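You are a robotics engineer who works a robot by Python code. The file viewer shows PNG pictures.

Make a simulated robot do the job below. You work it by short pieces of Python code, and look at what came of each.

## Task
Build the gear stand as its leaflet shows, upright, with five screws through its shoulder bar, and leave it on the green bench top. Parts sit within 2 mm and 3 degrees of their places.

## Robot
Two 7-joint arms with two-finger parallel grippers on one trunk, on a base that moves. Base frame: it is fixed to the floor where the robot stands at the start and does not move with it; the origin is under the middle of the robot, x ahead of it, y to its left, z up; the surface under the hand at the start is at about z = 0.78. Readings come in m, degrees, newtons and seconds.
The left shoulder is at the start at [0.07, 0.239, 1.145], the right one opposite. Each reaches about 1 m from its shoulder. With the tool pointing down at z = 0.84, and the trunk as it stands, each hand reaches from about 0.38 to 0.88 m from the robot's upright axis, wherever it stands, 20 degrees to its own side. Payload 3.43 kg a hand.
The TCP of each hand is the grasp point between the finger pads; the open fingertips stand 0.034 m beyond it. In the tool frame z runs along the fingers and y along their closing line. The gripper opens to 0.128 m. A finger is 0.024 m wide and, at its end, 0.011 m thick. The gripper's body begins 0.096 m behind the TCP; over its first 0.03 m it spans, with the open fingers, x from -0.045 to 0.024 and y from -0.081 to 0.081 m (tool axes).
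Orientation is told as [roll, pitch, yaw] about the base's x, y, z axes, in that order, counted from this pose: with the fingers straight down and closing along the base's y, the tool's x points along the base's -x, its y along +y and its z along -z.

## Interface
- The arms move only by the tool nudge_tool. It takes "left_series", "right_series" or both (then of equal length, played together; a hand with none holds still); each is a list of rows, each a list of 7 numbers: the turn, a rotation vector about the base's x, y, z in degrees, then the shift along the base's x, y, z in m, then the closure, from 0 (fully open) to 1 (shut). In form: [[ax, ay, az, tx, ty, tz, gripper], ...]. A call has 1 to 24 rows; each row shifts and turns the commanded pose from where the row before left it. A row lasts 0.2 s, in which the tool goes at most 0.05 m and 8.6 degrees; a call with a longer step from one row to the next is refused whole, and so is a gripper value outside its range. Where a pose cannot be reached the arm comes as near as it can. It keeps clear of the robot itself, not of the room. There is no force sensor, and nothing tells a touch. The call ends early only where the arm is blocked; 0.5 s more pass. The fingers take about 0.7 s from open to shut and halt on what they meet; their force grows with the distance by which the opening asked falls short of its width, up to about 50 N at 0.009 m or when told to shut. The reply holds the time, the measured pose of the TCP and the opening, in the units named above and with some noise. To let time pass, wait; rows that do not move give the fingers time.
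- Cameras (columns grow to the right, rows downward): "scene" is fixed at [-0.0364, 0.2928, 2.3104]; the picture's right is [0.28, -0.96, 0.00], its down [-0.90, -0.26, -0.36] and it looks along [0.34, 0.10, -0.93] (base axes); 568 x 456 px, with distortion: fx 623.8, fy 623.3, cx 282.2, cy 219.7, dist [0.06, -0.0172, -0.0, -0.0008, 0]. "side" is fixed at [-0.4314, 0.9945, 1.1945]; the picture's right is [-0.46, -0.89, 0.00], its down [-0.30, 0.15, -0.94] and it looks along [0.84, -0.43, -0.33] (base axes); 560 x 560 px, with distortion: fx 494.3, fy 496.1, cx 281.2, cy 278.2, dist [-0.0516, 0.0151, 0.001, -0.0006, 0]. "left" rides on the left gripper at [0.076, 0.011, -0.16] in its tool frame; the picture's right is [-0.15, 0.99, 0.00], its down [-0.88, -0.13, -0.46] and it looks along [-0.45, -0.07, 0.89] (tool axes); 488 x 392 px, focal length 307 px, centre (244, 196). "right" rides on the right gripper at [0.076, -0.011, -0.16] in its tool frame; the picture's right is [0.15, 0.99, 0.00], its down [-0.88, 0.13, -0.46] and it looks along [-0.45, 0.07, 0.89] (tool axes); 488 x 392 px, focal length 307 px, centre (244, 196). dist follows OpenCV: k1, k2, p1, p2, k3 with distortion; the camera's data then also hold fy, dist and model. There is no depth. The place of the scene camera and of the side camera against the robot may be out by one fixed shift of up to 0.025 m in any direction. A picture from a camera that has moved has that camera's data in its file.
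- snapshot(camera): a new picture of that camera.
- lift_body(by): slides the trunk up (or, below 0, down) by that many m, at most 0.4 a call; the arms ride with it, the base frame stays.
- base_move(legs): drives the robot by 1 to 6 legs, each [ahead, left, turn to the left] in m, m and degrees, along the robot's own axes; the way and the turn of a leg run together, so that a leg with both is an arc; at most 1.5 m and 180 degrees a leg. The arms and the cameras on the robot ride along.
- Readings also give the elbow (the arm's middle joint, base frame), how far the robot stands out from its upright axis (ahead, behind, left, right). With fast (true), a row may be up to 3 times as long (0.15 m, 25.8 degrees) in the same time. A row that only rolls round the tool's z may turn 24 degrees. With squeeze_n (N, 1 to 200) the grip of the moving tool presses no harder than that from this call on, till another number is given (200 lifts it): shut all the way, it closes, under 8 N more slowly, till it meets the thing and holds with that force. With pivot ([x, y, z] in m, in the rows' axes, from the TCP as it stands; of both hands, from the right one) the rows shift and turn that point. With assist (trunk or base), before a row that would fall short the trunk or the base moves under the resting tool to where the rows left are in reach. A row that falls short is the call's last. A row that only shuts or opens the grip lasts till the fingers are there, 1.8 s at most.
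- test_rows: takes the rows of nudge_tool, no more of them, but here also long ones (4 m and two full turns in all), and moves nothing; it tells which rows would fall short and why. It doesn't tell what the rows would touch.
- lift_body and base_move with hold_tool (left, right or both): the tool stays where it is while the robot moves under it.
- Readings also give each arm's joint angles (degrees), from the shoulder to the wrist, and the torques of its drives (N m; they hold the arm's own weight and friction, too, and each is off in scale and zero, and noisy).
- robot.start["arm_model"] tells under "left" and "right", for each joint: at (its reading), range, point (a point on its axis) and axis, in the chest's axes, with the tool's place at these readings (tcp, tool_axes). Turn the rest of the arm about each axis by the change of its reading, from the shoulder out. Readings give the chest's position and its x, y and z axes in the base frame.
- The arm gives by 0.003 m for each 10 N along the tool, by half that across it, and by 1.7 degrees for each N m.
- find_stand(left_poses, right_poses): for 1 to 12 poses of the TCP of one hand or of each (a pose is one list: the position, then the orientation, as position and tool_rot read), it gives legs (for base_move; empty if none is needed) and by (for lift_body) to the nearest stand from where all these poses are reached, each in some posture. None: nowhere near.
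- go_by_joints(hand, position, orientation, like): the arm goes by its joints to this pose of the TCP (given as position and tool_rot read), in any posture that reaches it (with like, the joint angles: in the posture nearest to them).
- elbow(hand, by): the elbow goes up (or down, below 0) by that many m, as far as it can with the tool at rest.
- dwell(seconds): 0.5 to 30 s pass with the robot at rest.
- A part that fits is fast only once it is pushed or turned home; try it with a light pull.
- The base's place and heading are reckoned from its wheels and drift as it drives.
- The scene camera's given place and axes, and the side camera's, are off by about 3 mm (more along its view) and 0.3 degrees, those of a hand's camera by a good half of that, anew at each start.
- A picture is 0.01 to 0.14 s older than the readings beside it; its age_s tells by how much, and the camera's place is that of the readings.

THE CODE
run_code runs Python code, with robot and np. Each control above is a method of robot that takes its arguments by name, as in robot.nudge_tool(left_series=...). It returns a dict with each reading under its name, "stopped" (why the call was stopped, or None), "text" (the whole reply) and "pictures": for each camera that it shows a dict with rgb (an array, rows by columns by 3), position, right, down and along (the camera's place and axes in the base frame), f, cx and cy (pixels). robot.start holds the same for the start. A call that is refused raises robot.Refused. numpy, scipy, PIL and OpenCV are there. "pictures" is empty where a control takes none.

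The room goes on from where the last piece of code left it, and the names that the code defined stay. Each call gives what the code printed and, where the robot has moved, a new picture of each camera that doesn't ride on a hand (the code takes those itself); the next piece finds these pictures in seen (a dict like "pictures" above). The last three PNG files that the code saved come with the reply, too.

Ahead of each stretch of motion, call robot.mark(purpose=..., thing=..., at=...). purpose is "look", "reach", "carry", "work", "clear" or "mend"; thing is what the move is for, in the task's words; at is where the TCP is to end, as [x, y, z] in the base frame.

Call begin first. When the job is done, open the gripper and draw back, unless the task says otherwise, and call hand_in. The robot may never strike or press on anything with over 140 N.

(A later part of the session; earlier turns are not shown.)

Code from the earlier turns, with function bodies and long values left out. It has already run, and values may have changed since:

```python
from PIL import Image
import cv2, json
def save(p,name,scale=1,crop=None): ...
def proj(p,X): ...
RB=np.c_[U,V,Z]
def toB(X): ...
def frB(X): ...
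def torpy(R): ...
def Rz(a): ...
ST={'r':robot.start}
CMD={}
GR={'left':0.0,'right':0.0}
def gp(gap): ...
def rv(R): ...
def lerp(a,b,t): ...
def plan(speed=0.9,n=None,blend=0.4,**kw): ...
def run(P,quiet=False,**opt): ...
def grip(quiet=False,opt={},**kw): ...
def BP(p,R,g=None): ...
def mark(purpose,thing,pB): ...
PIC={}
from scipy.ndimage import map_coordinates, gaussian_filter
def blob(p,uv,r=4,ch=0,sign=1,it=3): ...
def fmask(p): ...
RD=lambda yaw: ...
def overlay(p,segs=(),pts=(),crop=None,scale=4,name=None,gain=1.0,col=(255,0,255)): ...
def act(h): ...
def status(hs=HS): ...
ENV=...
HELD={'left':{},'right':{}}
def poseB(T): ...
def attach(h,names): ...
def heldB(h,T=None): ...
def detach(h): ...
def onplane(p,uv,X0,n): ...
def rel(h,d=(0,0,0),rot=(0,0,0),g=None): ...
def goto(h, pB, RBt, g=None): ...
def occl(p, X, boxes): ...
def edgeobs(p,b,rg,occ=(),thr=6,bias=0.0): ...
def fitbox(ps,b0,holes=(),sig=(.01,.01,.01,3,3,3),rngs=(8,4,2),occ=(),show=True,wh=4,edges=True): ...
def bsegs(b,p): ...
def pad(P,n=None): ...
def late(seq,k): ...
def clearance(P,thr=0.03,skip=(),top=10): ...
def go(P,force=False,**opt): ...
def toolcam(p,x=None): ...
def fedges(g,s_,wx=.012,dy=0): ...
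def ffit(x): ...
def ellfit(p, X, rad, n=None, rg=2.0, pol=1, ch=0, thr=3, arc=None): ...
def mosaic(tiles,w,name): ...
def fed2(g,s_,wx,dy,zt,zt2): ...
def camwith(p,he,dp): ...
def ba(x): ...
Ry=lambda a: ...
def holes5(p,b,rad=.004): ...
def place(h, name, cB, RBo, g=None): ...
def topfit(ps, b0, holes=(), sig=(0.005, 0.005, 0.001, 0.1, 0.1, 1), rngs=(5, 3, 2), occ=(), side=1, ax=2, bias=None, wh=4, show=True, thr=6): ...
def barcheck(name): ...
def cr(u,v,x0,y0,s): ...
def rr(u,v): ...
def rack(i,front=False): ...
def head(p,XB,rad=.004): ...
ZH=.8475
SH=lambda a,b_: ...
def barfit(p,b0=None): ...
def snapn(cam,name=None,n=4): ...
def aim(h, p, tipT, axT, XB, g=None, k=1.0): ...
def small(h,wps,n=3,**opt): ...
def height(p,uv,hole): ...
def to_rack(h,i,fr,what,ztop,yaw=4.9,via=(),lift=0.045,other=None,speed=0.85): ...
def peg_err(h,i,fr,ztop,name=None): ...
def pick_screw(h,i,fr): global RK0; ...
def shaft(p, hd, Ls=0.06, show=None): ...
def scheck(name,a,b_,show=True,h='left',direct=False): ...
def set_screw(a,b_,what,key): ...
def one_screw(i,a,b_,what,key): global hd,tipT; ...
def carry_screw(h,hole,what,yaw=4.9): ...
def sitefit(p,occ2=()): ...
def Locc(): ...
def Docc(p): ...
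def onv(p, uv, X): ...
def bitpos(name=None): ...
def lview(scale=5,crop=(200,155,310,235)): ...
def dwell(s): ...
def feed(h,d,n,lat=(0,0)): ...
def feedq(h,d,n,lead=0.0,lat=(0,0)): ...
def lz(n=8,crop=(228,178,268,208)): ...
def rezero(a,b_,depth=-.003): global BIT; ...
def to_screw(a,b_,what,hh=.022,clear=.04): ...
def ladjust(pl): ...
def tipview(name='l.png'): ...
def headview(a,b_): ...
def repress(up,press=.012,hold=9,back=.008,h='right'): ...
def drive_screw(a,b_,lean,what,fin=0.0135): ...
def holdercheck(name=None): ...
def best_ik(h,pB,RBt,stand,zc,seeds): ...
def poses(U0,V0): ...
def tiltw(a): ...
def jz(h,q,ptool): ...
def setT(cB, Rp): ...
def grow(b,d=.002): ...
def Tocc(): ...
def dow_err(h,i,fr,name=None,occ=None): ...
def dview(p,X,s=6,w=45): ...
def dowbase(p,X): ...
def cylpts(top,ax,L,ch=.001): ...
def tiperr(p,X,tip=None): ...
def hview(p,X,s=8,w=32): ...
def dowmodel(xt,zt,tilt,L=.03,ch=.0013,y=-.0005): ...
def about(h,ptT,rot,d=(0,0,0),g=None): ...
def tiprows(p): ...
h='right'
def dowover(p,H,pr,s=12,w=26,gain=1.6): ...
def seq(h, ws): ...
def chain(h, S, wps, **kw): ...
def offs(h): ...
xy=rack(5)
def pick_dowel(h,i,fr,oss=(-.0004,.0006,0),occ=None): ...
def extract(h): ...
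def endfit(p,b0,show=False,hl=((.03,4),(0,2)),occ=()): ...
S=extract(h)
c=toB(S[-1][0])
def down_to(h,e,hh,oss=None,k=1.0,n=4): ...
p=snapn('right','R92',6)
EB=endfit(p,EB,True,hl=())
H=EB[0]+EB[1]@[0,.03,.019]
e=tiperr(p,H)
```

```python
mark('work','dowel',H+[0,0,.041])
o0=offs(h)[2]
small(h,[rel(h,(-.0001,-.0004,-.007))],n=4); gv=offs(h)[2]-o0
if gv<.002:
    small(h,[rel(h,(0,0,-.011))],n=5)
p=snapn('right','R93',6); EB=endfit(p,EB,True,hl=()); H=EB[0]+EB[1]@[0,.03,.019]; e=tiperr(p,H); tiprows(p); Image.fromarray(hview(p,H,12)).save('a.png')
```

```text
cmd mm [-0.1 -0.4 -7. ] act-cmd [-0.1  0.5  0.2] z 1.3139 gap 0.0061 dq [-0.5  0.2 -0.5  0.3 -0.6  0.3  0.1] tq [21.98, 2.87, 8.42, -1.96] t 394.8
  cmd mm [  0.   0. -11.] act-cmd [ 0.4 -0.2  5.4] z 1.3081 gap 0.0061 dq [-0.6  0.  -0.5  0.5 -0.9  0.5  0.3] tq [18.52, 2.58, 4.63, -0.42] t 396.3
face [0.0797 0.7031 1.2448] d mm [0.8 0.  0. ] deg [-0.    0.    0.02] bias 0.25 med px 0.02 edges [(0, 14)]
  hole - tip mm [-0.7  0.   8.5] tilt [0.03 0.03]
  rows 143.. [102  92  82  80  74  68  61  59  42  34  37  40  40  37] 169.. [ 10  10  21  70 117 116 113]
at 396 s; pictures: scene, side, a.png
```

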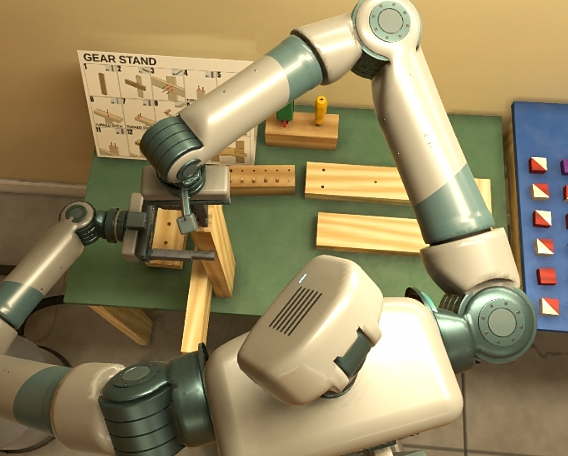

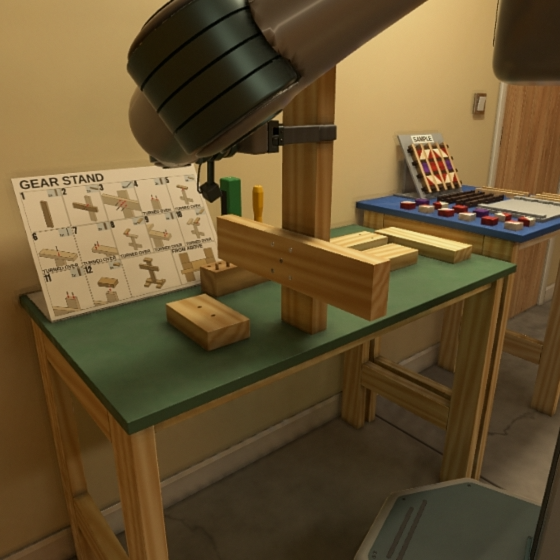

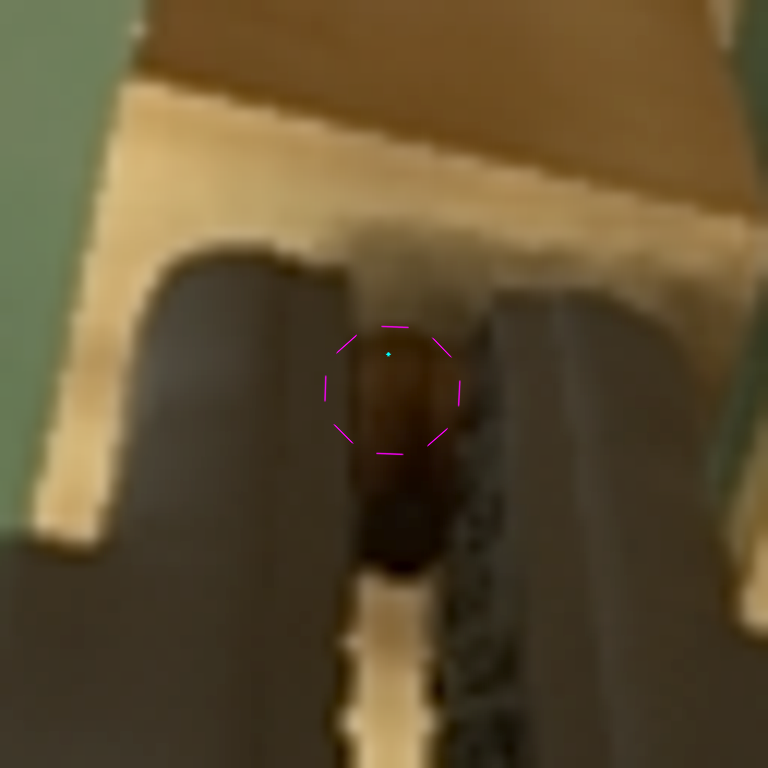

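```python
def thumb(h,H,yawR,fit,give=.0175,gv0=.005):
    a=(CMD[h][0],CMD[h][1],1.0); w0=rel(h,(0,0,gv0),g=gp(.014)); o=offs(h); o[2]=0
    w1=BP(H+[0,0.0,.034+.0265]-o*.5,yawR,gp(.014)); w2=(w1[0],w1[1],1.0)
    run({h:[a,(w0[0],w0[1],1.0),w0,lerp(w0,w1,.55),w1,w2]},True); HELD[h]={}
    z=act(h)[0][2]; tot=z-(H[2]+.034+.0133)+give
    run({h:seq(h,[rel(h,(0,0,-tot*f_)) for f_ in (.15,.32,.48,.62,.75,.87,.96,1,1)])},True)
    p=snapn(h,None,3); Hn=fit(p); t,R=poseB(p['tcp']); pr=t[2]-.034-Hn[2]
    print('proud mm %.1f give %.1f'%(pr*1000,offs(h)[2]*1000),'hole in tool',((Hn-t)@R*1000).round(1),'tq',ST['r'][h+'_joint torques'][:4],'t',ST['r']['clock']); return pr,p
def fitnear(p):
    b=endfit(p,EB,False,hl=()); return b[0]+b[1]@[0,.03,.019]
pr_,p=thumb(h,H,RD(5),fitnear)
```

```text
proud mm 13.4 give 17.8 hole in tool [ 0.7 -1.  47.4] tq [9.38, -1.61, -6.64, 2.08] t 400.0
at 400 s; pictures: scene, side
```

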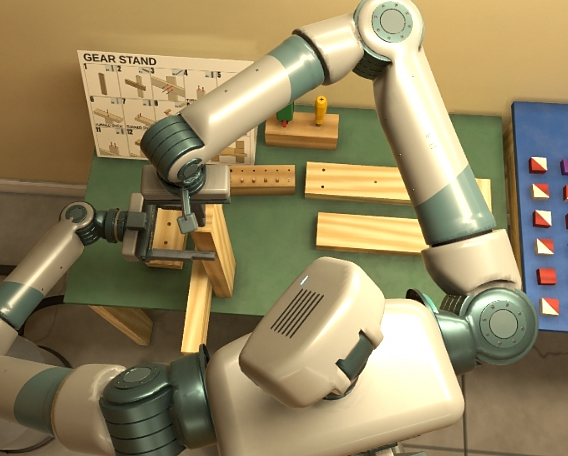

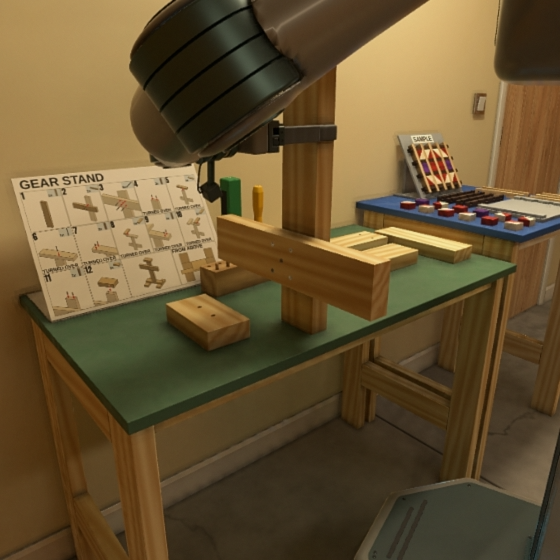

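```python
ENV['dowB']=(H+[0,0,.0066],np.eye(3),np.array([.004,.004,.0066]))
bb=ENV['base']; yb=np.degrees(np.arctan2(bb[1][1,0],bb[1][0,0])); print(bb[0],yb)
mark('reach','base bar',(bb[0][0],bb[0][1],.8225))
c=toB(CMD[h][0])
go(plan(right=[BP((c[0],c[1],1.35),RD(5)),BP((.17,.55,1.33),RD(35),gp(.06)),BP((.34,.37,1.05),RD(yb),gp(.122)),BP((bb[0][0],bb[0][1],.94),RD(yb)),BP((bb[0][0],bb[0][1],.872),RD(yb))],speed=0.9))
p=snapn('right','R94',4)
def cblob(p,X,r=4):
    uv=proj(p,frB(X))[0]; g=gaussian_filter(p['rgb'][...,0].astype(float),1.5); x0,y0=int(uv[0]),int(uv[1]); w=g[y0-9:y0+10,x0-9:x0+10]; k=np.unravel_index(w.argmin(),w.shape); return blob(p,(x0-9+k[1],y0-9+k[0]),r=r)
uv=cblob(p,bb[0]+[0,0,.019],7)
b=topfit([p],bb,holes=[(p,(0,0,.019),uv)],sig=(.005,.005,.001,.1,.1,1))
overlay(p,bsegs(b,p),pts=[uv],scale=2,name='a.png'); overlay(p,pts=[uv],crop=(int(uv[0])-20,int(uv[1])-20,int(uv[0])+20,int(uv[1])+20),scale=12,name='b.png')
```

```text
[0.3595 0.3458 0.7998] 90.2491148801418
right q min [ 61.  -1. -95.  92.  67. -98. -20.] max [108.  51. -80. 124. 110. -65. 127.] end [ 61.  47. -95.  92.  67. -65. -20.] err 0.0000 elbow end [0.23 0.07 1.26]
near (of 19): r.tip~dowB 0.008@1; r.tip~l.post 0.023@1; r.tip~base 0.025@19
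test: 19 rows: every row is in reach
t 405.2 rows 19
right B [0.3577 0.3451 0.8707] rpyB [-0.1 -0.1 90.2] gap 0.1215 | act-cmd mm [-1.8 -0.7 -1.3] deg [ 0.09 -0.1  -0.04] rd-act [0.2 0.  0.1]
   q [61.1, 47.5, -96.3, 93.3, 66.9, -64.3, -18.6] tq [22.73, 4.71, 7.91, 2.56, -0.11, -0.22, -0.05] elb [0.23 0.07 1.27]
face [0.3586 0.3454 0.7988] d mm [-1.  -0.3 -1. ] deg [ 0.01 -0.02 -0.05] bias 0.19 med px 0.03 edges [(0, 91), (2, 85)]
at 405 s; pictures: scene, side, a.png, b.png
```

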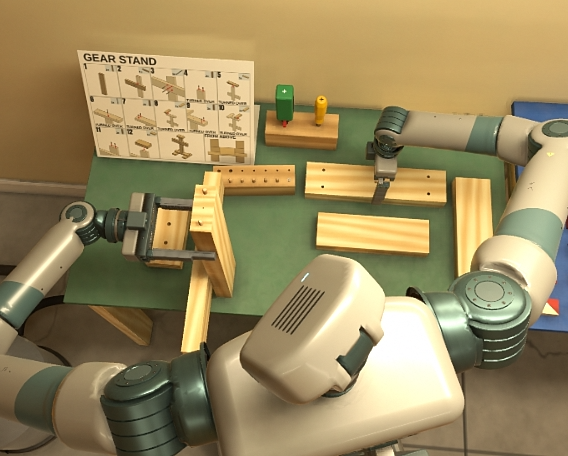

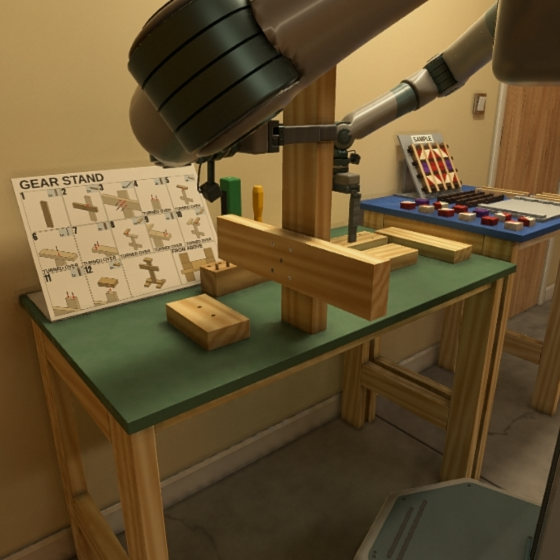

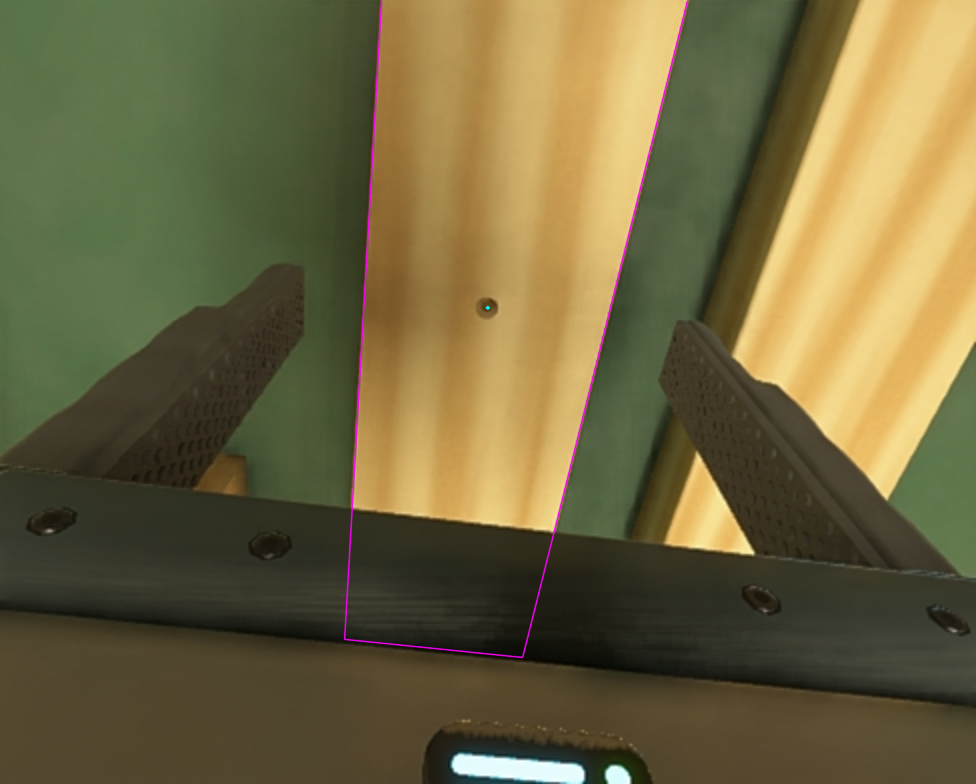

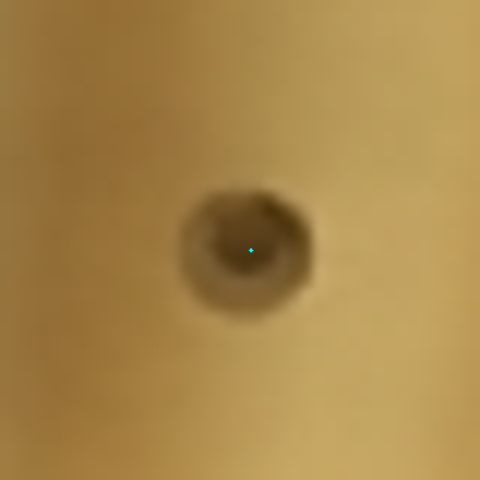

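```python
def basefit(p,b0,sig=(.005,.005,.001,.1,.1,1),show=True):
    uv=cblob(p,b0[0]+b0[1]@[0,0,.019],7); X0=onplane(p,uv,frB(b0[0]+b0[1]@[0,0,.019]),RB@b0[1][:,2])[0]
    e=ellfit(p,X0,.0041,n=RB@b0[1][:,2],rg=1.5,thr=3)
    if show: print('  csk r %.2f sd %.2f'%(e[1]*1000,e[3]*1000))
    return topfit([p],b0,holes=[(p,(0,0,.019),e[0])],sig=sig,show=show)
b=basefit(p,b); ENV['base']=b; yb=np.degrees(np.arctan2(b[1][1,0],b[1][0,0]))
g=np.array([b[0][0],b[0][1],.822])
small(h,[goto(h,g+[-.0008,0,.025],RD(yb)),goto(h,g+[-.0008,0,0],RD(yb))],n=4)
p=snapn('right','R95',3); b=basefit(p,b); t,R=poseB(p['tcp']); dt=(b[0]-t)@R; print('bar in tool',(dt*1000).round(1))
assert abs(dt[0])<.004 and abs(dt[1])<.004
grip(right=1.0)
p=snapn('right','R96',3); ENV['base']=b=basefit(p,b); t,R=poseB(p['tcp']); print('bar in tool',((b[0]-t)@R*1000).round(1),np.degrees(rv(R.T@b[1]@Ry(180))).round(2))
```

```text
csk r 4.03 sd 0.07
face [0.3586 0.3458 0.7986] d mm [ 0.   0.3 -0.2] deg [ 0.    0.   -0.03] bias 0.24 med px 0.02 edges [(0, 91), (2, 85)]
  cmd mm [  0.1   0.7 -48.7] act-cmd [-0.6  1.1 -0.7] z 0.8226 gap 0.1215 dq [-3.9 -3.2 -0.1 -6.7 -1.5  4.  -1.9] tq [20.71, 6.22, 7.51, 2.85] t 406.5
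  csk r 4.07 sd 0.06
face [0.3594 0.3459 0.7984] d mm [ 0.8  0.2 -0.2] deg [-0.01  0.01 -0.11] bias 0.24 med px 0.03 edges [(0, 86), (2, 78)]
bar in tool [ 1.7 -0.4 24.1]
t 407.5 rows 1
right B [0.3587 0.3473 0.8225] rpyB [-0.   0.  90.1] gap 0.089 | act-cmd mm [-0.9  0.8 -0.8] deg [ 0.08 -0.12 -0.11] rd-act [-0.9 -0.7  0.1]
   q [57.9, 44.2, -97.8, 86.5, 65.8, -59.6, -20.2] tq [22.51, 5.93, 8.34, 2.52, -0.16, 0.31, -0.05] elb [0.23 0.09 1.24]
  csk r 4.09 sd 0.07
face [0.3586 0.3458 0.7986] d mm [-0.8 -0.1  0.1] deg [-0.02  0.02 -0.02] bias 0.25 med px 0.03 edges [(0, 58), (2, 46)]
bar in tool [ 1.5  0.1 23.9] [-0.01 -0.02  0.06]
at 408 s; pictures: scene, side
```

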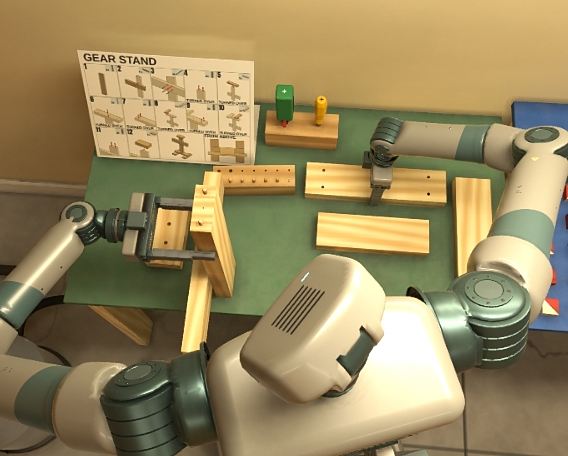

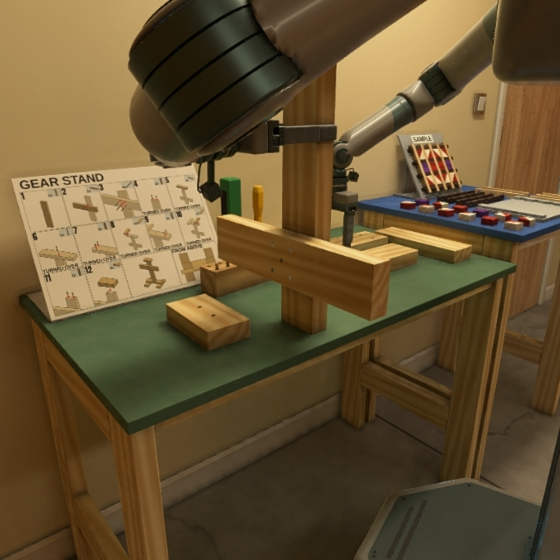

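```python
attach(h,['base'])
ye=np.degrees(np.arctan2(EB[1][1,0],EB[1][0,0]))-90; print(ye)
mark('carry','base bar',(.079,.704,1.307))
go(plan(right=[rel(h,(0,0,.10)),BP((.33,.42,1.10),RD(75)),BP((.20,.53,1.335),RD(25)),BP((.0795,.55,1.335),RD(ye)),BP((.0795,.604,1.335),RD(ye))],speed=0.8))
p=snapn('right','R97',6); save(p,'a.png',2)
```

```text
0.2114817247402243
right q min [  58.   12.  -98.   85.   66. -100.  -21.] max [106.  49. -78. 129. 112. -60. 132.] end [106.  12. -80. 123. 111. -92. 132.] err 0.0001 elbow end [0.28 0.33 1.55]
near (of 21): r.base~bench 0.018@1; r.base~footL 0.023@1; r.tip~bench 0.027@1; r.base~rack 0.027@1
test: 21 rows: every row is in reach
t 413.1 rows 21
right B [0.0811 0.607  1.3356] rpyB [-0.1 -0.1  0.4] gap 0.089 | act-cmd mm [1.6 3.  0.6] deg [-0.1 -0.1  0.2] rd-act [-0.7 -1.3  0. ]
   q [107.8, 12.6, -80.5, 123.2, 111.6, -91.5, 131.3] tq [24.13, 1.35, 10.83, -2.72, 0.04, -0.02, -0.2] elb [0.28 0.33 1.55]
at 413 s; pictures: scene, side, a.png
```

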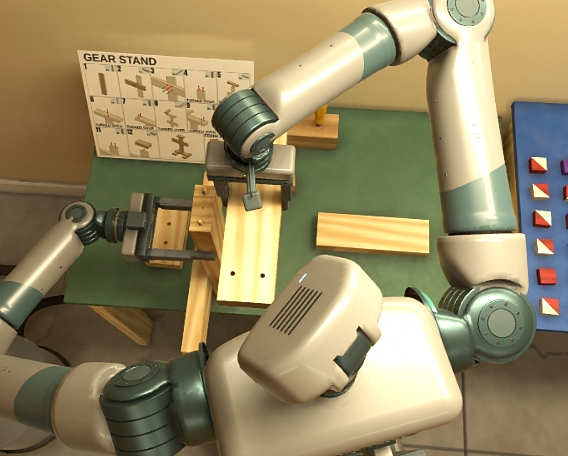

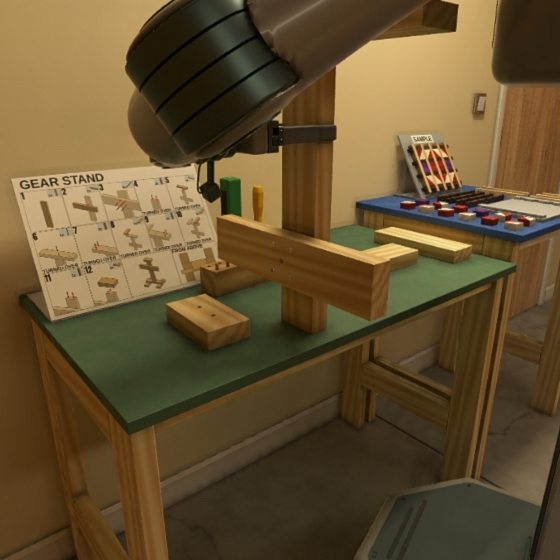

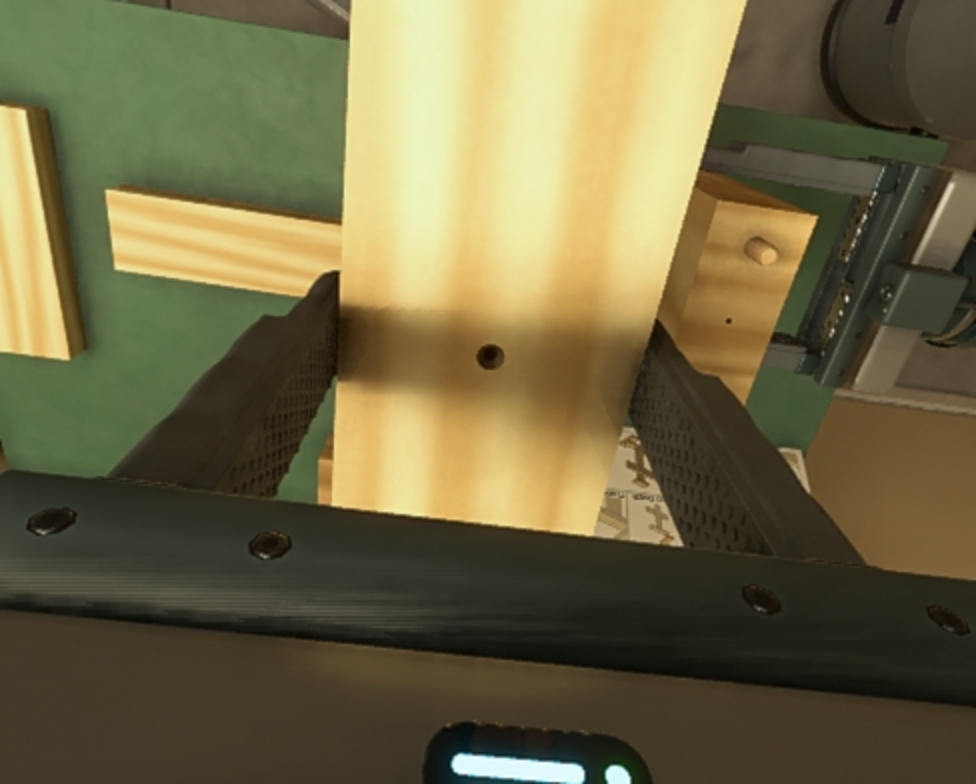

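```python
hb=heldB(h,poseB(p['tcp']))['base']; b=basefit(p,hb,sig=(.003,.003,.001,.3,.5,.5)); t,R=poseB(p['tcp']); print('bar in tool',((b[0]-t)@R*1000).round(1),np.degrees(rv(R.T@b[1]@Ry(180))).round(2))
E97=endfit(p,EB,True,hl=((0,2),),occ=[grow(b)])
EREF=(np.array([.0788,.7039,1.2448]),EB[1],EB[2])
def shifted(p,d):
    q=dict(p); q['position']=np.array(p['position'])+RB@d; return q
REF={}
for k,hl in (('R77',((.03,4),(0,2))),('R82',((.03,4),(0,2))),('R90',((.03,4),(0,2))),('R91',()),('R92',()),('R97',((0,2),))):
    e_=endfit(PIC[k],EREF,False,hl=hl,occ=[grow(b)] if k=='R97' else ()); REF[k]=shifted(PIC[k],EREF[0]-e_[0]); print(k,((e_[0]-EREF[0])*1000).round(1))
def ortho(p,c,zp,w=(.03,.035),res=.0004):
    us=np.arange(-w[0],w[0],res); vs=np.arange(-w[1],w[1],res); G=np.stack(np.meshgrid(us,vs,indexing='ij'),-1).reshape(-1,2)+c
    uv=proj(p,frB(np.c_[G,np.full(len(G),zp)])); g=p['rgb'].astype(np.float32).mean(2)
    return map_coordinates(g,[uv[:,1],uv[:,0]],order=3,mode='constant',cval=0).reshape(len(us),len(vs))
ims=[np.clip(ortho(REF[k],(.079,.865),1.185,w=(.05,.05))*1.6,0,255).astype(np.uint8) for k in REF]
mosaic([cv2.resize(i,None,fx=2,fy=2) for i in ims],3,'a.png')
```

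```text
csk r 4.03 sd 0.05
face [0.0798 0.607  1.3116] d mm [ 0.1  0.  -0. ] deg [-0.04  0.09  0.03] bias 0.24 med px 0.04 edges [(0, 51), (2, 46)]
bar in tool [ 1.4  0.1 23.9] [0.02 0.06 0.03]
face [0.0788 0.704  1.2448] d mm [-0.9  0.9 -0. ] deg [-0.03  0.03 -0.04] bias 0.18 med px 0.05 edges [(0, 23), (1, 20), (3, 38)]
R77 [-0.5 -0.6 -0.3]
R82 [ 0.1  0.3 -0.1]
R90 [ 0.3  0.5 -0. ]
R91 [ 0.9 -0.4  0.1]
R92 [ 0.1 -0.8  0. ]
R97 [-0.   0.1 -0. ]
at 413 s; pictures: a.png
```

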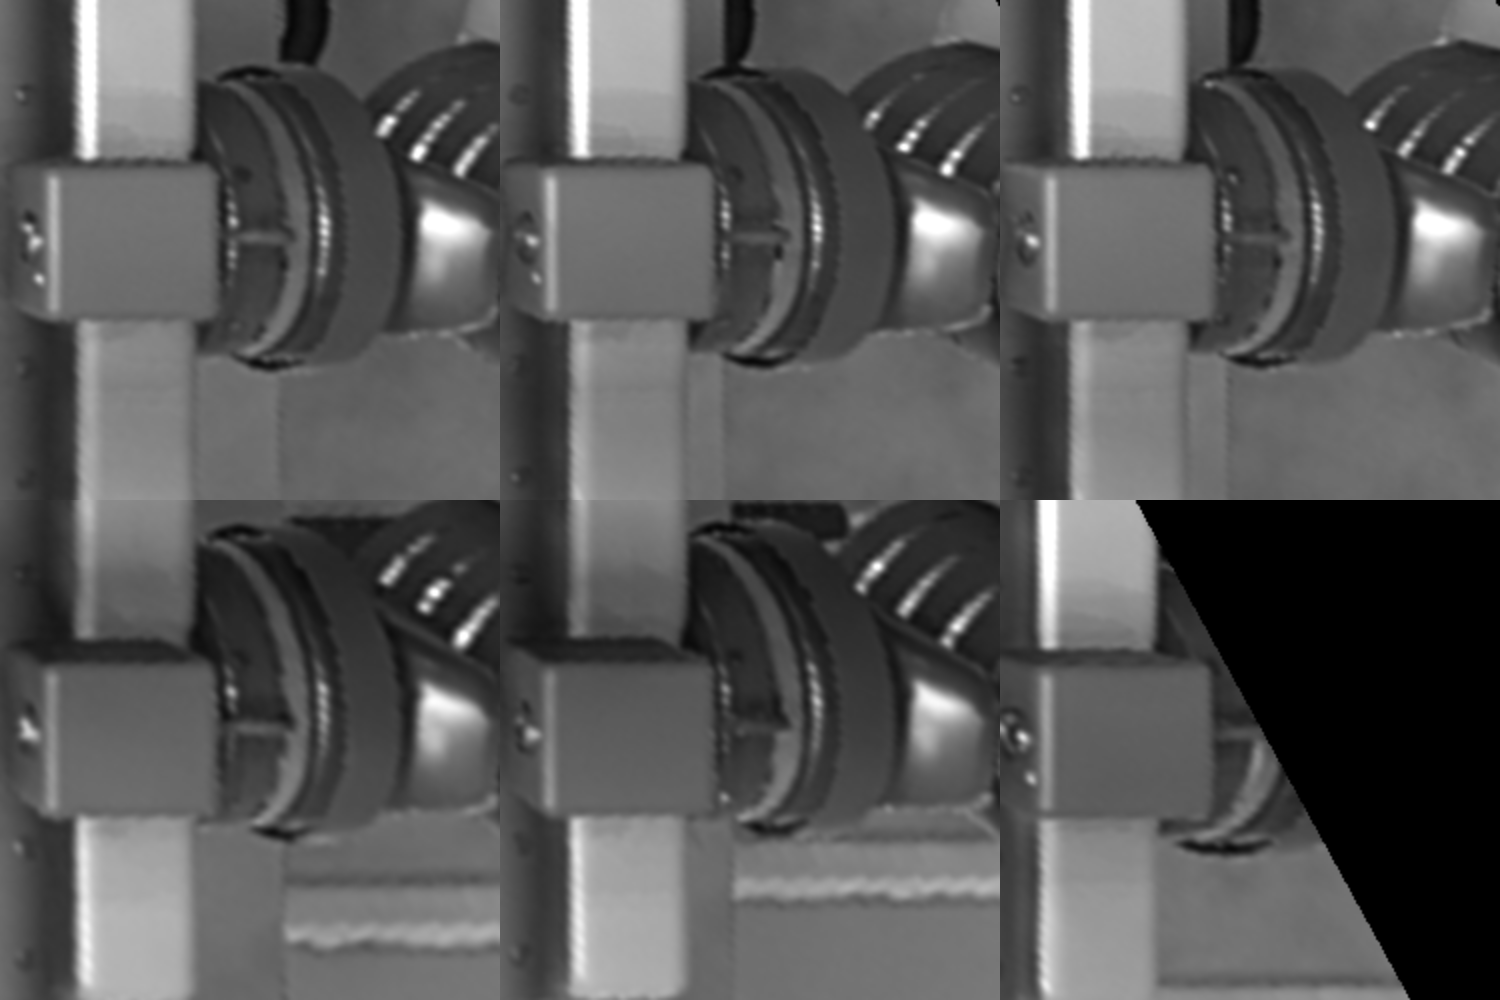

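```python
def peak(pr,i0,w,pol):
    s=pr[i0-w:i0+w+1]*pol; i=np.argmax(s)+i0-w; ww=np.clip(pr[i-4:i+5]*pol-.5*pr[i]*pol,0,None); return i-4+ww@np.arange(9)/ww.sum()
def landmark(p,zp=1.184,w=12):
    o=ortho(p,(.079,.865),zp,w=(.05,.05))
    far=peak(np.gradient(o[:,48:85].mean(1)),159,w,1); i=int(far)
    pr=o[i-62:i-12].mean(0); hi=peak(pr-gaussian_filter(pr,5),26,w,1); rt=peak(np.gradient(pr),int(hi+81),4,-1)
    return np.array([.079-.05+far*.0004,.865-.05+hi*.0004,.865-.05+rt*.0004])
for k in REF: print(k,(landmark(REF[k])*1000).round(2))
HELD[h]['base']=(R.T@(b[0]-t),R.T@b[1],b[2])
Rb=Rz(ye+180) if b[1][0,0]<0 else Rz(ye)
tg=np.array([.0788,.7039,1.2638+.0134+.005+.019])
c,Rl,_=HELD[h]['base']; Rt=Rb@Rl.T; pt=tg-Rt@c; print(pt,torpy(Rt))
oss=np.array([-.0003,.0008,-.0008])
go(plan(right=[BP(pt-oss+[0,0,.014],Rt),BP(pt-oss,Rt)],speed=0.45,blend=0.3))
p=snapn('right','R98',6); save(p,'a.png',2); print((landmark(p)*1000).round(2))
```

```text
R77 [ 93.32 826.04 858.98]
R82 [ 93.09 825.55 858.19]
R90 [ 93.32 825.51 858.3 ]
R91 [ 92.67 825.58 858.87]
R92 [ 92.47 825.19 858.26]
R97 [ 92.81 824.85 858.08]
[0.0802 0.7038 1.3251] [ 0.0244 -0.0648  0.2398]
right q min [107.   1. -83. 107. 108. -92. 126.] max [108.  13. -81. 123. 111. -91. 131.] end [107.   1. -83. 107. 108. -91. 127.] err 0.0001 elbow end [0.26 0.42 1.54]
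near (of 7): r.base~dowA 0.007@7; r.base~dowB 0.008@7; r.base~l.post 0.026@7; r.tip~dowA 0.030@3; r.tip~dowB 0.030@3
test: 7 rows: every row is in reach
t 415.0 rows 7
right B [0.079  0.7043 1.3278] rpyB [-0.1 -0.1  0.5] gap 0.089 | act-cmd mm [-1.5  1.3  1.8] deg [-0.17 -0.05  0.23] rd-act [-0.9  0.1  0.3]
   q [106.9, 1.3, -83.1, 108.3, 108.1, -91.5, 127.3] tq [24.39, 2.39, 11.84, -2.64, -0.12, 0.03, -0.14] elb [0.25 0.41 1.55]
[ 92.32 825.81 858.84]
at 415 s; pictures: scene, side, a.png
```

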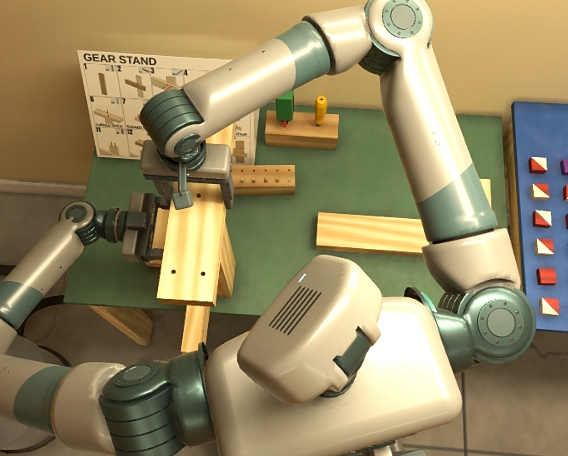

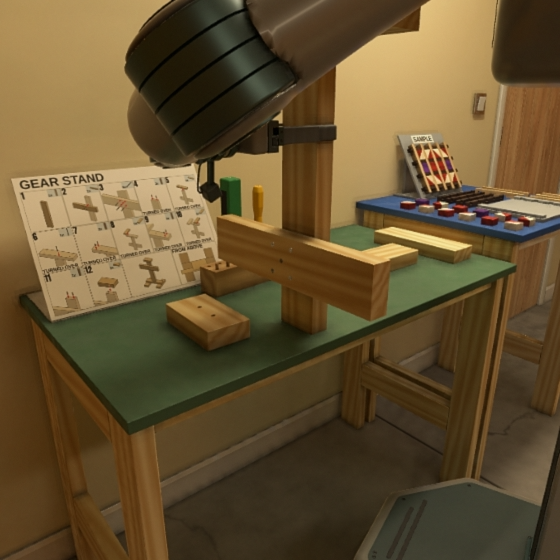

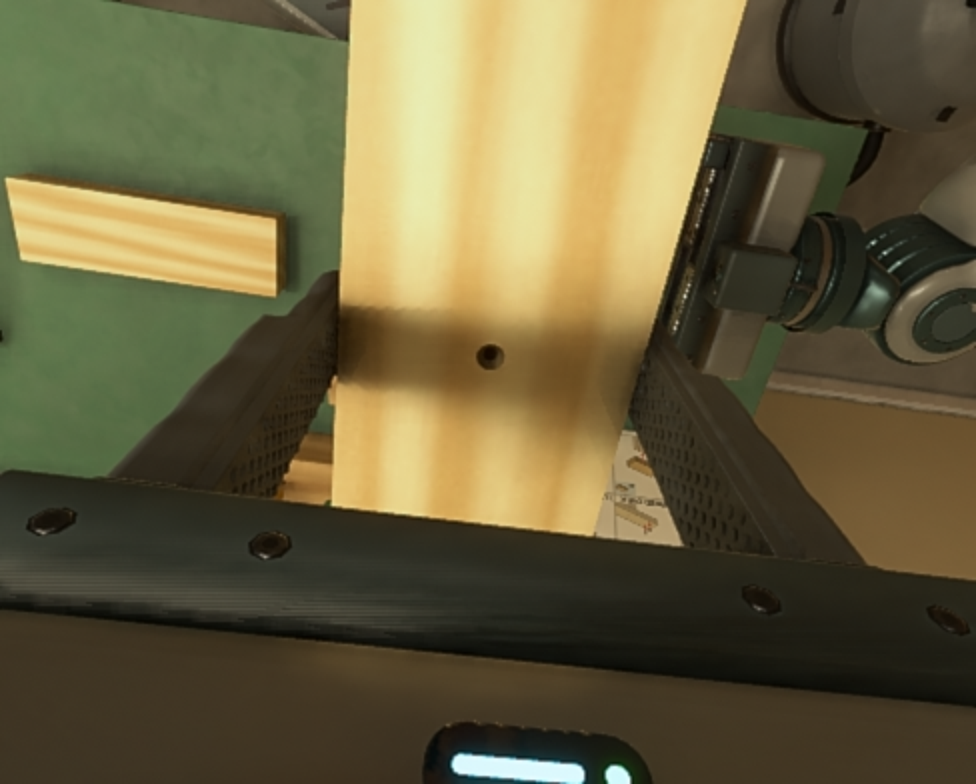

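```python
LM0=np.array([.0929,.82545,.85845])
def bar_err(name=None):
    p=snapn('right',name,4); l=landmark(p)-LM0; post=np.array([.0788+l[0],.7039+(l[1]+l[2])/2,1.2638])
    b=basefit(p,heldB('right',poseB(p['tcp']))['base'],sig=(.003,.003,.002,.3,.5,.5),show=False); t,R=poseB(p['tcp']); e=post-(b[0]-b[1][:,2]*.019)
    print('  post - bar underside mm',(e*1000).round(1),'bar in tool',((b[0]-t)@R*1000).round(1),'bar rpy',np.degrees(rv(b[1]@Rb.T)).round(2),'post',post.round(4)); return e,p,b
e,p,b=bar_err()
small(h,[rel(h,(e[0]*.5,e[1]*.5,e[2]+.0134+.0015))],n=3)
e,p,b=bar_err('R99')
```

```text
post - bar underside mm [  0.6  -0.  -21.1] bar in tool [ 1.4  0.1 23.9] bar rpy [-0.11 -0.07  0.22] post [0.0782 0.7043 1.2638]
  cmd mm [ 0.3 -0.  -6.2] act-cmd [-1.4  0.5  1.6] z 1.3214 gap 0.089 dq [-0.4  0.1 -0.4  0.5 -0.6  0.3  0.2] tq [25.09, 3.39, 11.78, -2.64] t 415.9
  post - bar underside mm [  0.2   1.4 -14.6] bar in tool [ 1.4  0.1 23.9] bar rpy [-0.22 -0.08  0.18] post [0.0782 0.7047 1.2638]
at 416 s; pictures: scene, side
```

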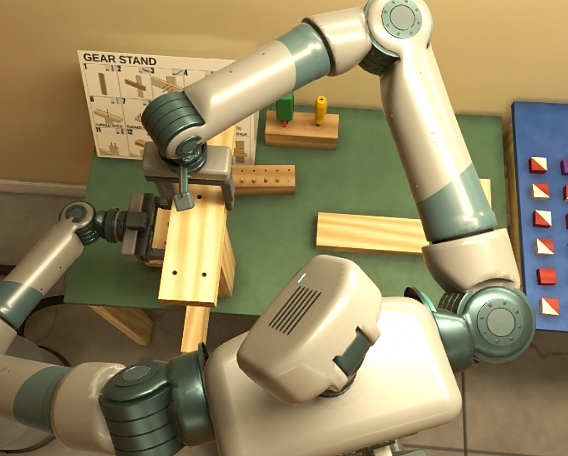

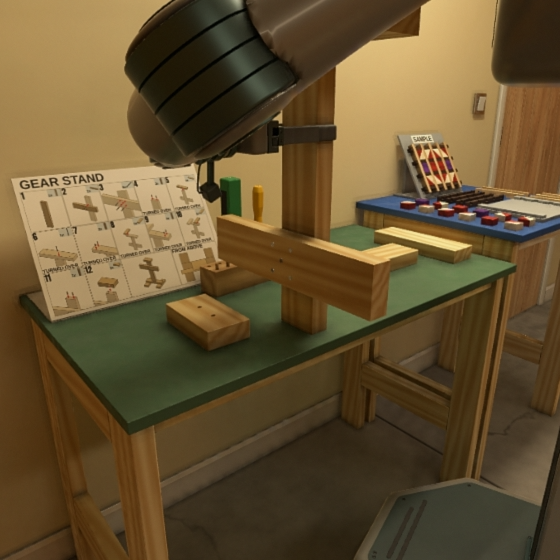

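```python
mark('work','base bar',(.080,.704,1.307))
small(h,[rel(h,(0.0001,.0011,-.0005)),rel(h,(0.0001,.0011,-.0045))],n=4)
e,p,b=bar_err()
```

```text
cmd mm [ 0.1  1.1 -4.5] act-cmd [-0.2 -0.5  1.9] z 1.3172 gap 0.089 dq [-0.4 -0.1 -0.3 -0.2 -0.3  0.2 -0.1] tq [23.7, 2.23, 9.15, -1.4] t 416.7
  post - bar underside mm [ -0.9  -0.5 -10.5] bar in tool [ 1.3  0.1 23.9] bar rpy [-0.11  0.04  0.09] post [0.0784 0.7031 1.2638]
at 417 s; pictures: scene, side
```

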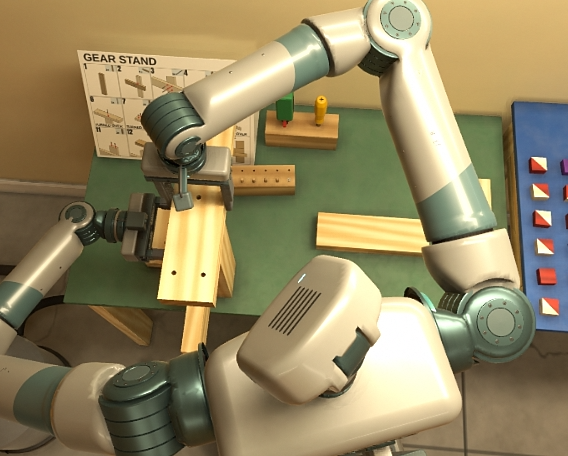

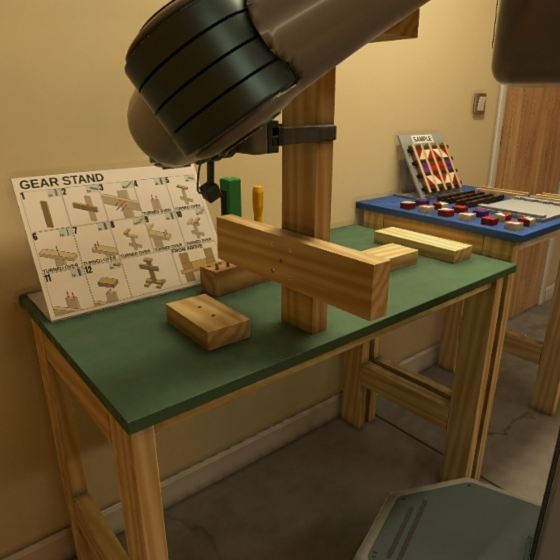

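```python
small(h,[rel(h,(-.0003,0,-.010))],n=5)
e,p,b=bar_err()
small(h,[rel(h,(0,0,-.006))],n=3)
e,p,b=bar_err()
```

```text
cmd mm [ -0.3  -0.  -10. ] act-cmd [-0.5  0.2  8.3] z 1.3136 gap 0.089 dq [-0.4  0.  -0.3  0.1 -0.6  0.3  0. ] tq [16.12, 0.12, 3.1, -0.36] t 418.0
  post - bar underside mm [-0.8 -0.7 -6.9] bar in tool [ 1.3  0.1 23.9] bar rpy [-0.04 -0.01  0.1 ] post [0.0779 0.7037 1.2638]
  cmd mm [ 0.  0. -6.] act-cmd [-1.2  0.6 13.1] z 1.3124 gap 0.089 dq [-0.2 -0.2 -0.1 -0.2 -0.2  0.  -0.1] tq [13.81, -1.67, -0.29, 0.14] t 418.9
  post - bar underside mm [-0.5 -0.2 -5.7] bar in tool [ 1.3  0.1 23.9] bar rpy [-0.03  0.04  0.11] post [0.0775 0.7045 1.2638]
at 419 s; pictures: scene, side
```

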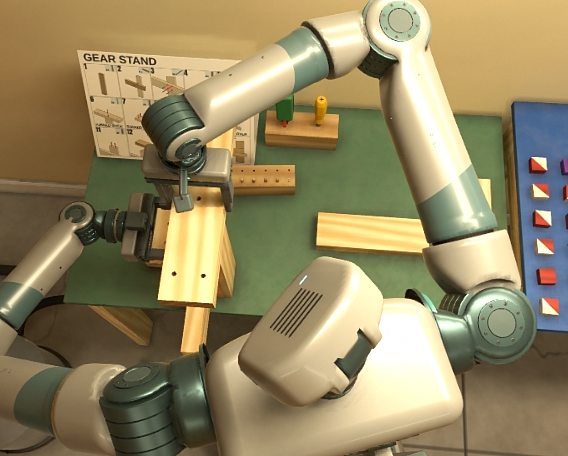

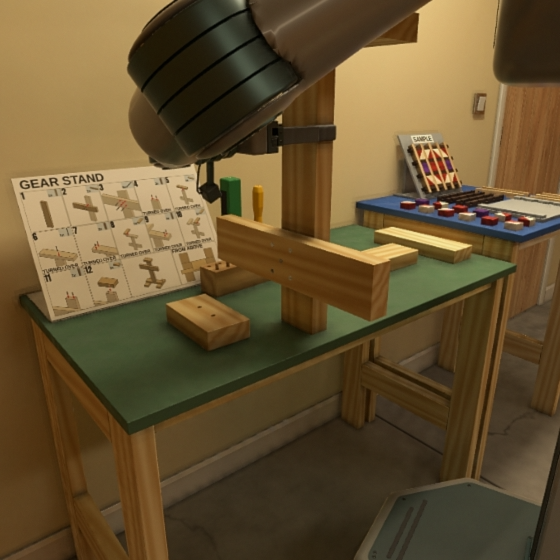

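```python
for k in range(2):
    r=small(h,[rel(h,(0,0,-.0065))],n=3)
    e,p,b=bar_err()
    if r['stopped']: break
```

```text
cmd mm [ 0.   0.  -6.5] act-cmd [-2.1  1.2 18.2] z 1.3110 gap 0.089 dq [-0.2  0.1 -0.1  0.1 -0.2  0.1  0. ] tq [10.73, -1.14, -2.3, 0.91] t 419.7
  post - bar underside mm [-0.5 -0.3 -4.3] bar in tool [ 1.3  0.1 23.9] bar rpy [-0.02  0.    0.12] post [0.0766 0.7051 1.2638]
  cmd mm [ 0.   0.  -6.5] act-cmd [-1.   1.4 19.6] z 1.3059 gap 0.089 dq [-0.3 -0.1 -0.5  0.5 -0.8  0.3  0.4] tq [10.47, -0.96, -2.99, 1.89] t 420.7
  post - bar underside mm [-0.4 -0.1 -3.2] bar in tool [ 1.2  0.1 19.9] bar rpy [ 0.13 -0.01  0.12] post [0.0781 0.7056 1.2638]
at 421 s; pictures: scene, side
```

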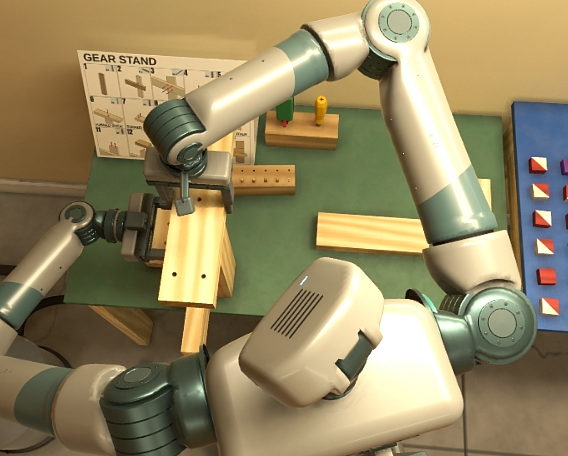

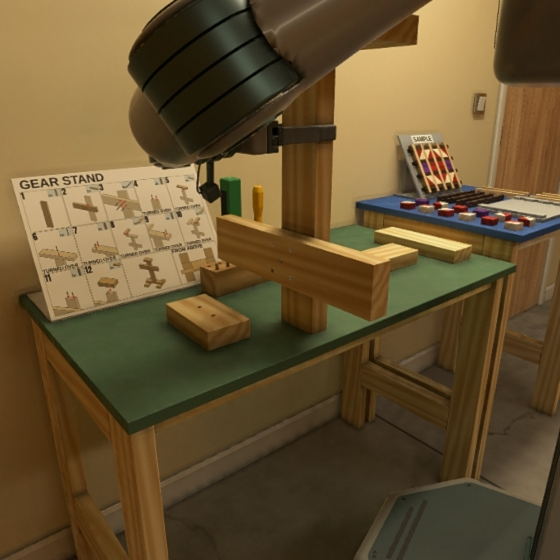

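```python
def regrip_top(h,ztop,gv0,open_gap=.108,R=None,xy=None):
    a=(CMD[h][0],CMD[h][1],1.0); w0=rel(h,(0,0,gv0),g=1.0); w0o=(w0[0],w0[1],gp(open_gap)); c=toB(w0[0]); xy=c[:2] if xy is None else xy
    w1=(frB((xy[0],xy[1],ztop+.034+.006)),CMD[h][1] if R is None else RB@R,gp(open_gap)); w2=(w1[0],w1[1],1.0)
    run({h:[a,lerp(a,w0,.5),w0,w0o,lerp(w0o,w1,.3),lerp(w0o,w1,.75),w1,w2]},True)
detach(h); ENV['base']=b
regrip_top(h,b[0][2]+.019,.0185,xy=(.0795,.7035))
def bar_state(name=None):
    p=snapn('right',name,4); b=topfit([p],ENV['base'],sig=(.0005,.004,.003,.3,.5,.5),show=False); t,R=poseB(p['tcp']); l=landmark(p)-LM0
    print('  bar underside above post %.1f'%((b[0][2]-.019-1.2638)*1000),'tips-based %.1f'%((t[2]-.034-.038-1.2638)*1000),'bar v %.4f'%b[0][1],'rpy',np.degrees(rv(b[1]@Rb.T)).round(2),'landmark',(l*1000).round(1)); return p,b
p,b=bar_state('R100')
small(h,[rel(h,(0,0,-.028))],n=6); p,b=bar_state()
```

```text
bar underside above post 2.0 tips-based 9.4 bar v 0.7046 rpy [0.13 0.11 0.17] landmark [-1.   0.7  0.8]
  cmd mm [  0.   0. -28.] act-cmd [-1.1  2.  18.9] z 1.3358 gap 0.0002 dq [-1.2  0.3 -0.6  0.3 -1.1  0.8 -0.1] tq [6.54, -1.09, -8.34, 1.92] t 425.1
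  bar underside above post 0.3 tips-based 0.0 bar v 0.7046 rpy [0.12 0.07 0.06] landmark [-1.   0.3  0.2]
at 425 s; pictures: scene, side
```

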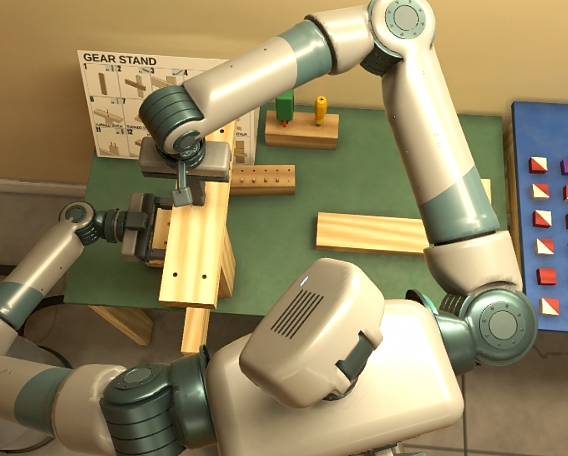

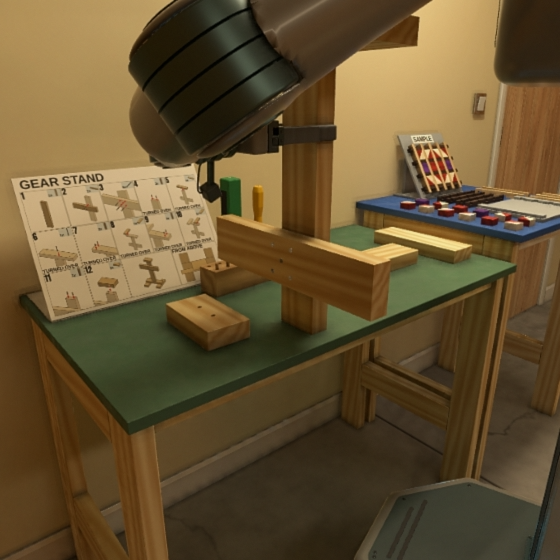

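```python
small(h,[rel(h,(0,0,-.005))],n=3); p,b=bar_state(); status(['left'])
```

```text
cmd mm [ 0.  0. -5.] act-cmd [-1.9  1.3 24.1] z 1.3361 gap 0.0002 dq [-0.1  0.   0.   0.  -0.1  0.  -0.1] tq [3.28, -3.91, -11.66, 3.92] t 426.1
  bar underside above post 0.5 tips-based 0.3 bar v 0.7039 rpy [0.12 0.04 0.13] landmark [-1.6 -0.   0. ]
left B [0.0778 0.7235 1.1394] rpyB [177.5 -89.5  92.9] gap 0.0889 | act-cmd mm [-1.2  2.9  1.6] deg [-0.31 -0.14  0.29] rd-act [-0.8 -0.1  0.7]
   q [35.1, 54.5, -59.9, 105.7, 151.9, -64.0, -99.8] tq [13.54, 13.41, 9.04, 3.22, 0.55, -1.15, -0.14] elb [-0.23  1.08  1.21]
at 426 s; pictures: scene, side
```

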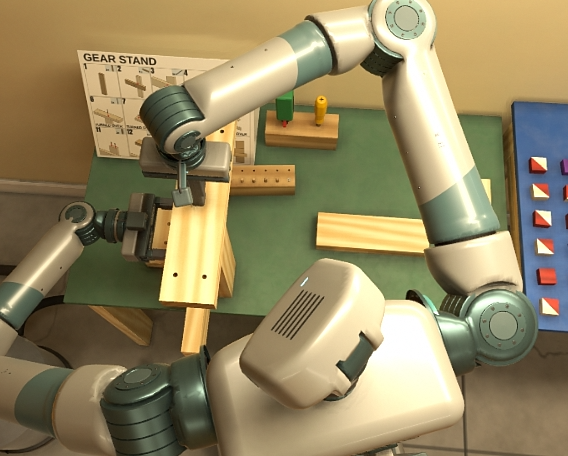

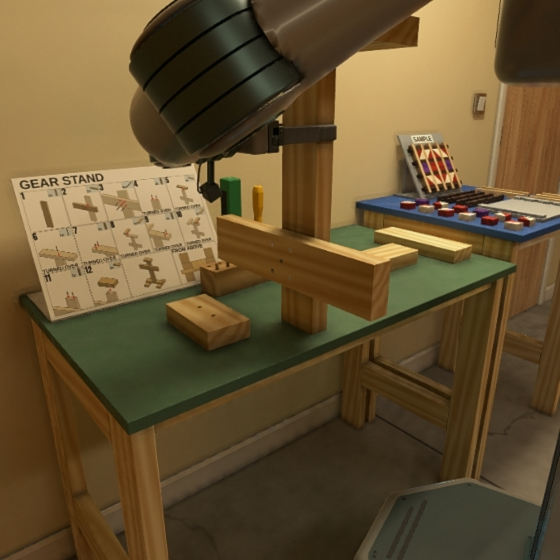

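```python
ZBB=1.3020
ENV['base']=(np.array([.0785,.704,ZBB-.019]),Rz(ye),ENV['base'][2]); ENV.pop('dowA'); ENV.pop('dowB')
xy=rack(0,True); mark('reach','screw',(*xy,.875)); c=toB(CMD[h][0])
go(plan(right=[BP((c[0],c[1],1.37),RD(ye)),BP((.24,.57,1.35),RD(5),gp(.019)),BP((.335,.55,1.10),RD(4.9)),BP((*xy,.955),RD(4.9)),BP((xy[0]+.0004,xy[1]-.0004,.893),RD(4.9))],speed=0.85))
p,X,d=peg_err(h,0,True,ZH); d=d+np.array([0,-.0012,0])
small(h,[rel(h,(d[0],d[1],-0.008)),rel(h,(d[0],d[1],d[2]+0.0272))],n=4)
p,X,d=peg_err(h,0,True,ZH); t,R=poseB(p['tcp']); dt=d@R
if abs(dt[1])>.0011 or abs(dt[0])>.003:
    small(h,[rel(h,(d[0]*.6,d[1]*.6,0))],n=2); p,X,d=peg_err(h,0,True,ZH); t,R=poseB(p['tcp']); dt=d@R
Image.fromarray(dview(p,X)).save('a.png')
```

```text
right q min [  67.    1. -100.   81.   71.  -98.   79.] max [109.  29. -81. 108. 111. -70. 127.] end [  67.   22. -100.   81.   71.  -70.   79.] err 0.0000 elbow end [0.27 0.26 1.26]
near (of 19): r.tip~base -0.006@1; r.tip~pegF0_ 0.010@19; r.tip~pegF1_ 0.010@19; r.tip~rack 0.020@19
test: 19 rows: every row is in reach
t 430.4 rows 19
right B [0.3367 0.5667 0.8965] rpyB [-0.3 -0.2  5.1] gap 0.0188 | act-cmd mm [0.1 0.6 3.5] deg [-0.26 -0.27  0.24] rd-act [-0.5 -0.4  0.5]
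   q [67.9, 22.3, -100.0, 83.0, 70.3, -70.1, 80.4] tq [26.51, 0.52, 8.01, 2.75, -0.16, 0.02, -0.16] elb [0.28 0.25 1.26]
head [0.3358 0.5673 0.8475] rad 3.86 sd 0.07 in tool mm [ 1.   0.9 49. ]
  cmd mm [ -0.9  -0.6 -21.8] act-cmd [-1.2  0.6  1.8] z 0.8730 gap 0.0192 dq [-2.2 -0.7 -0.2 -2.5 -1.3  1.8 -0.9] tq [25.33, 0.58, 8.6, 2.03] t 431.6
head [0.3359 0.5682 0.8475] rad 3.96 sd 0.11 in tool mm [-1.5  2.  25.5]
  cmd mm [0.9 1.2 0. ] act-cmd [-1.4 -0.9  2.1] z 0.8733 gap 0.0191 dq [ 0.  -0.2  0.1 -0.5  0.3  0.  -0.6] tq [26.71, -0.95, 9.22, 1.64] t 432.3
head [0.3358 0.5675 0.8475] rad 3.96 sd 0.10 in tool mm [-0.8  1.6 25.8]
at 432 s; pictures: scene, side, a.png
```

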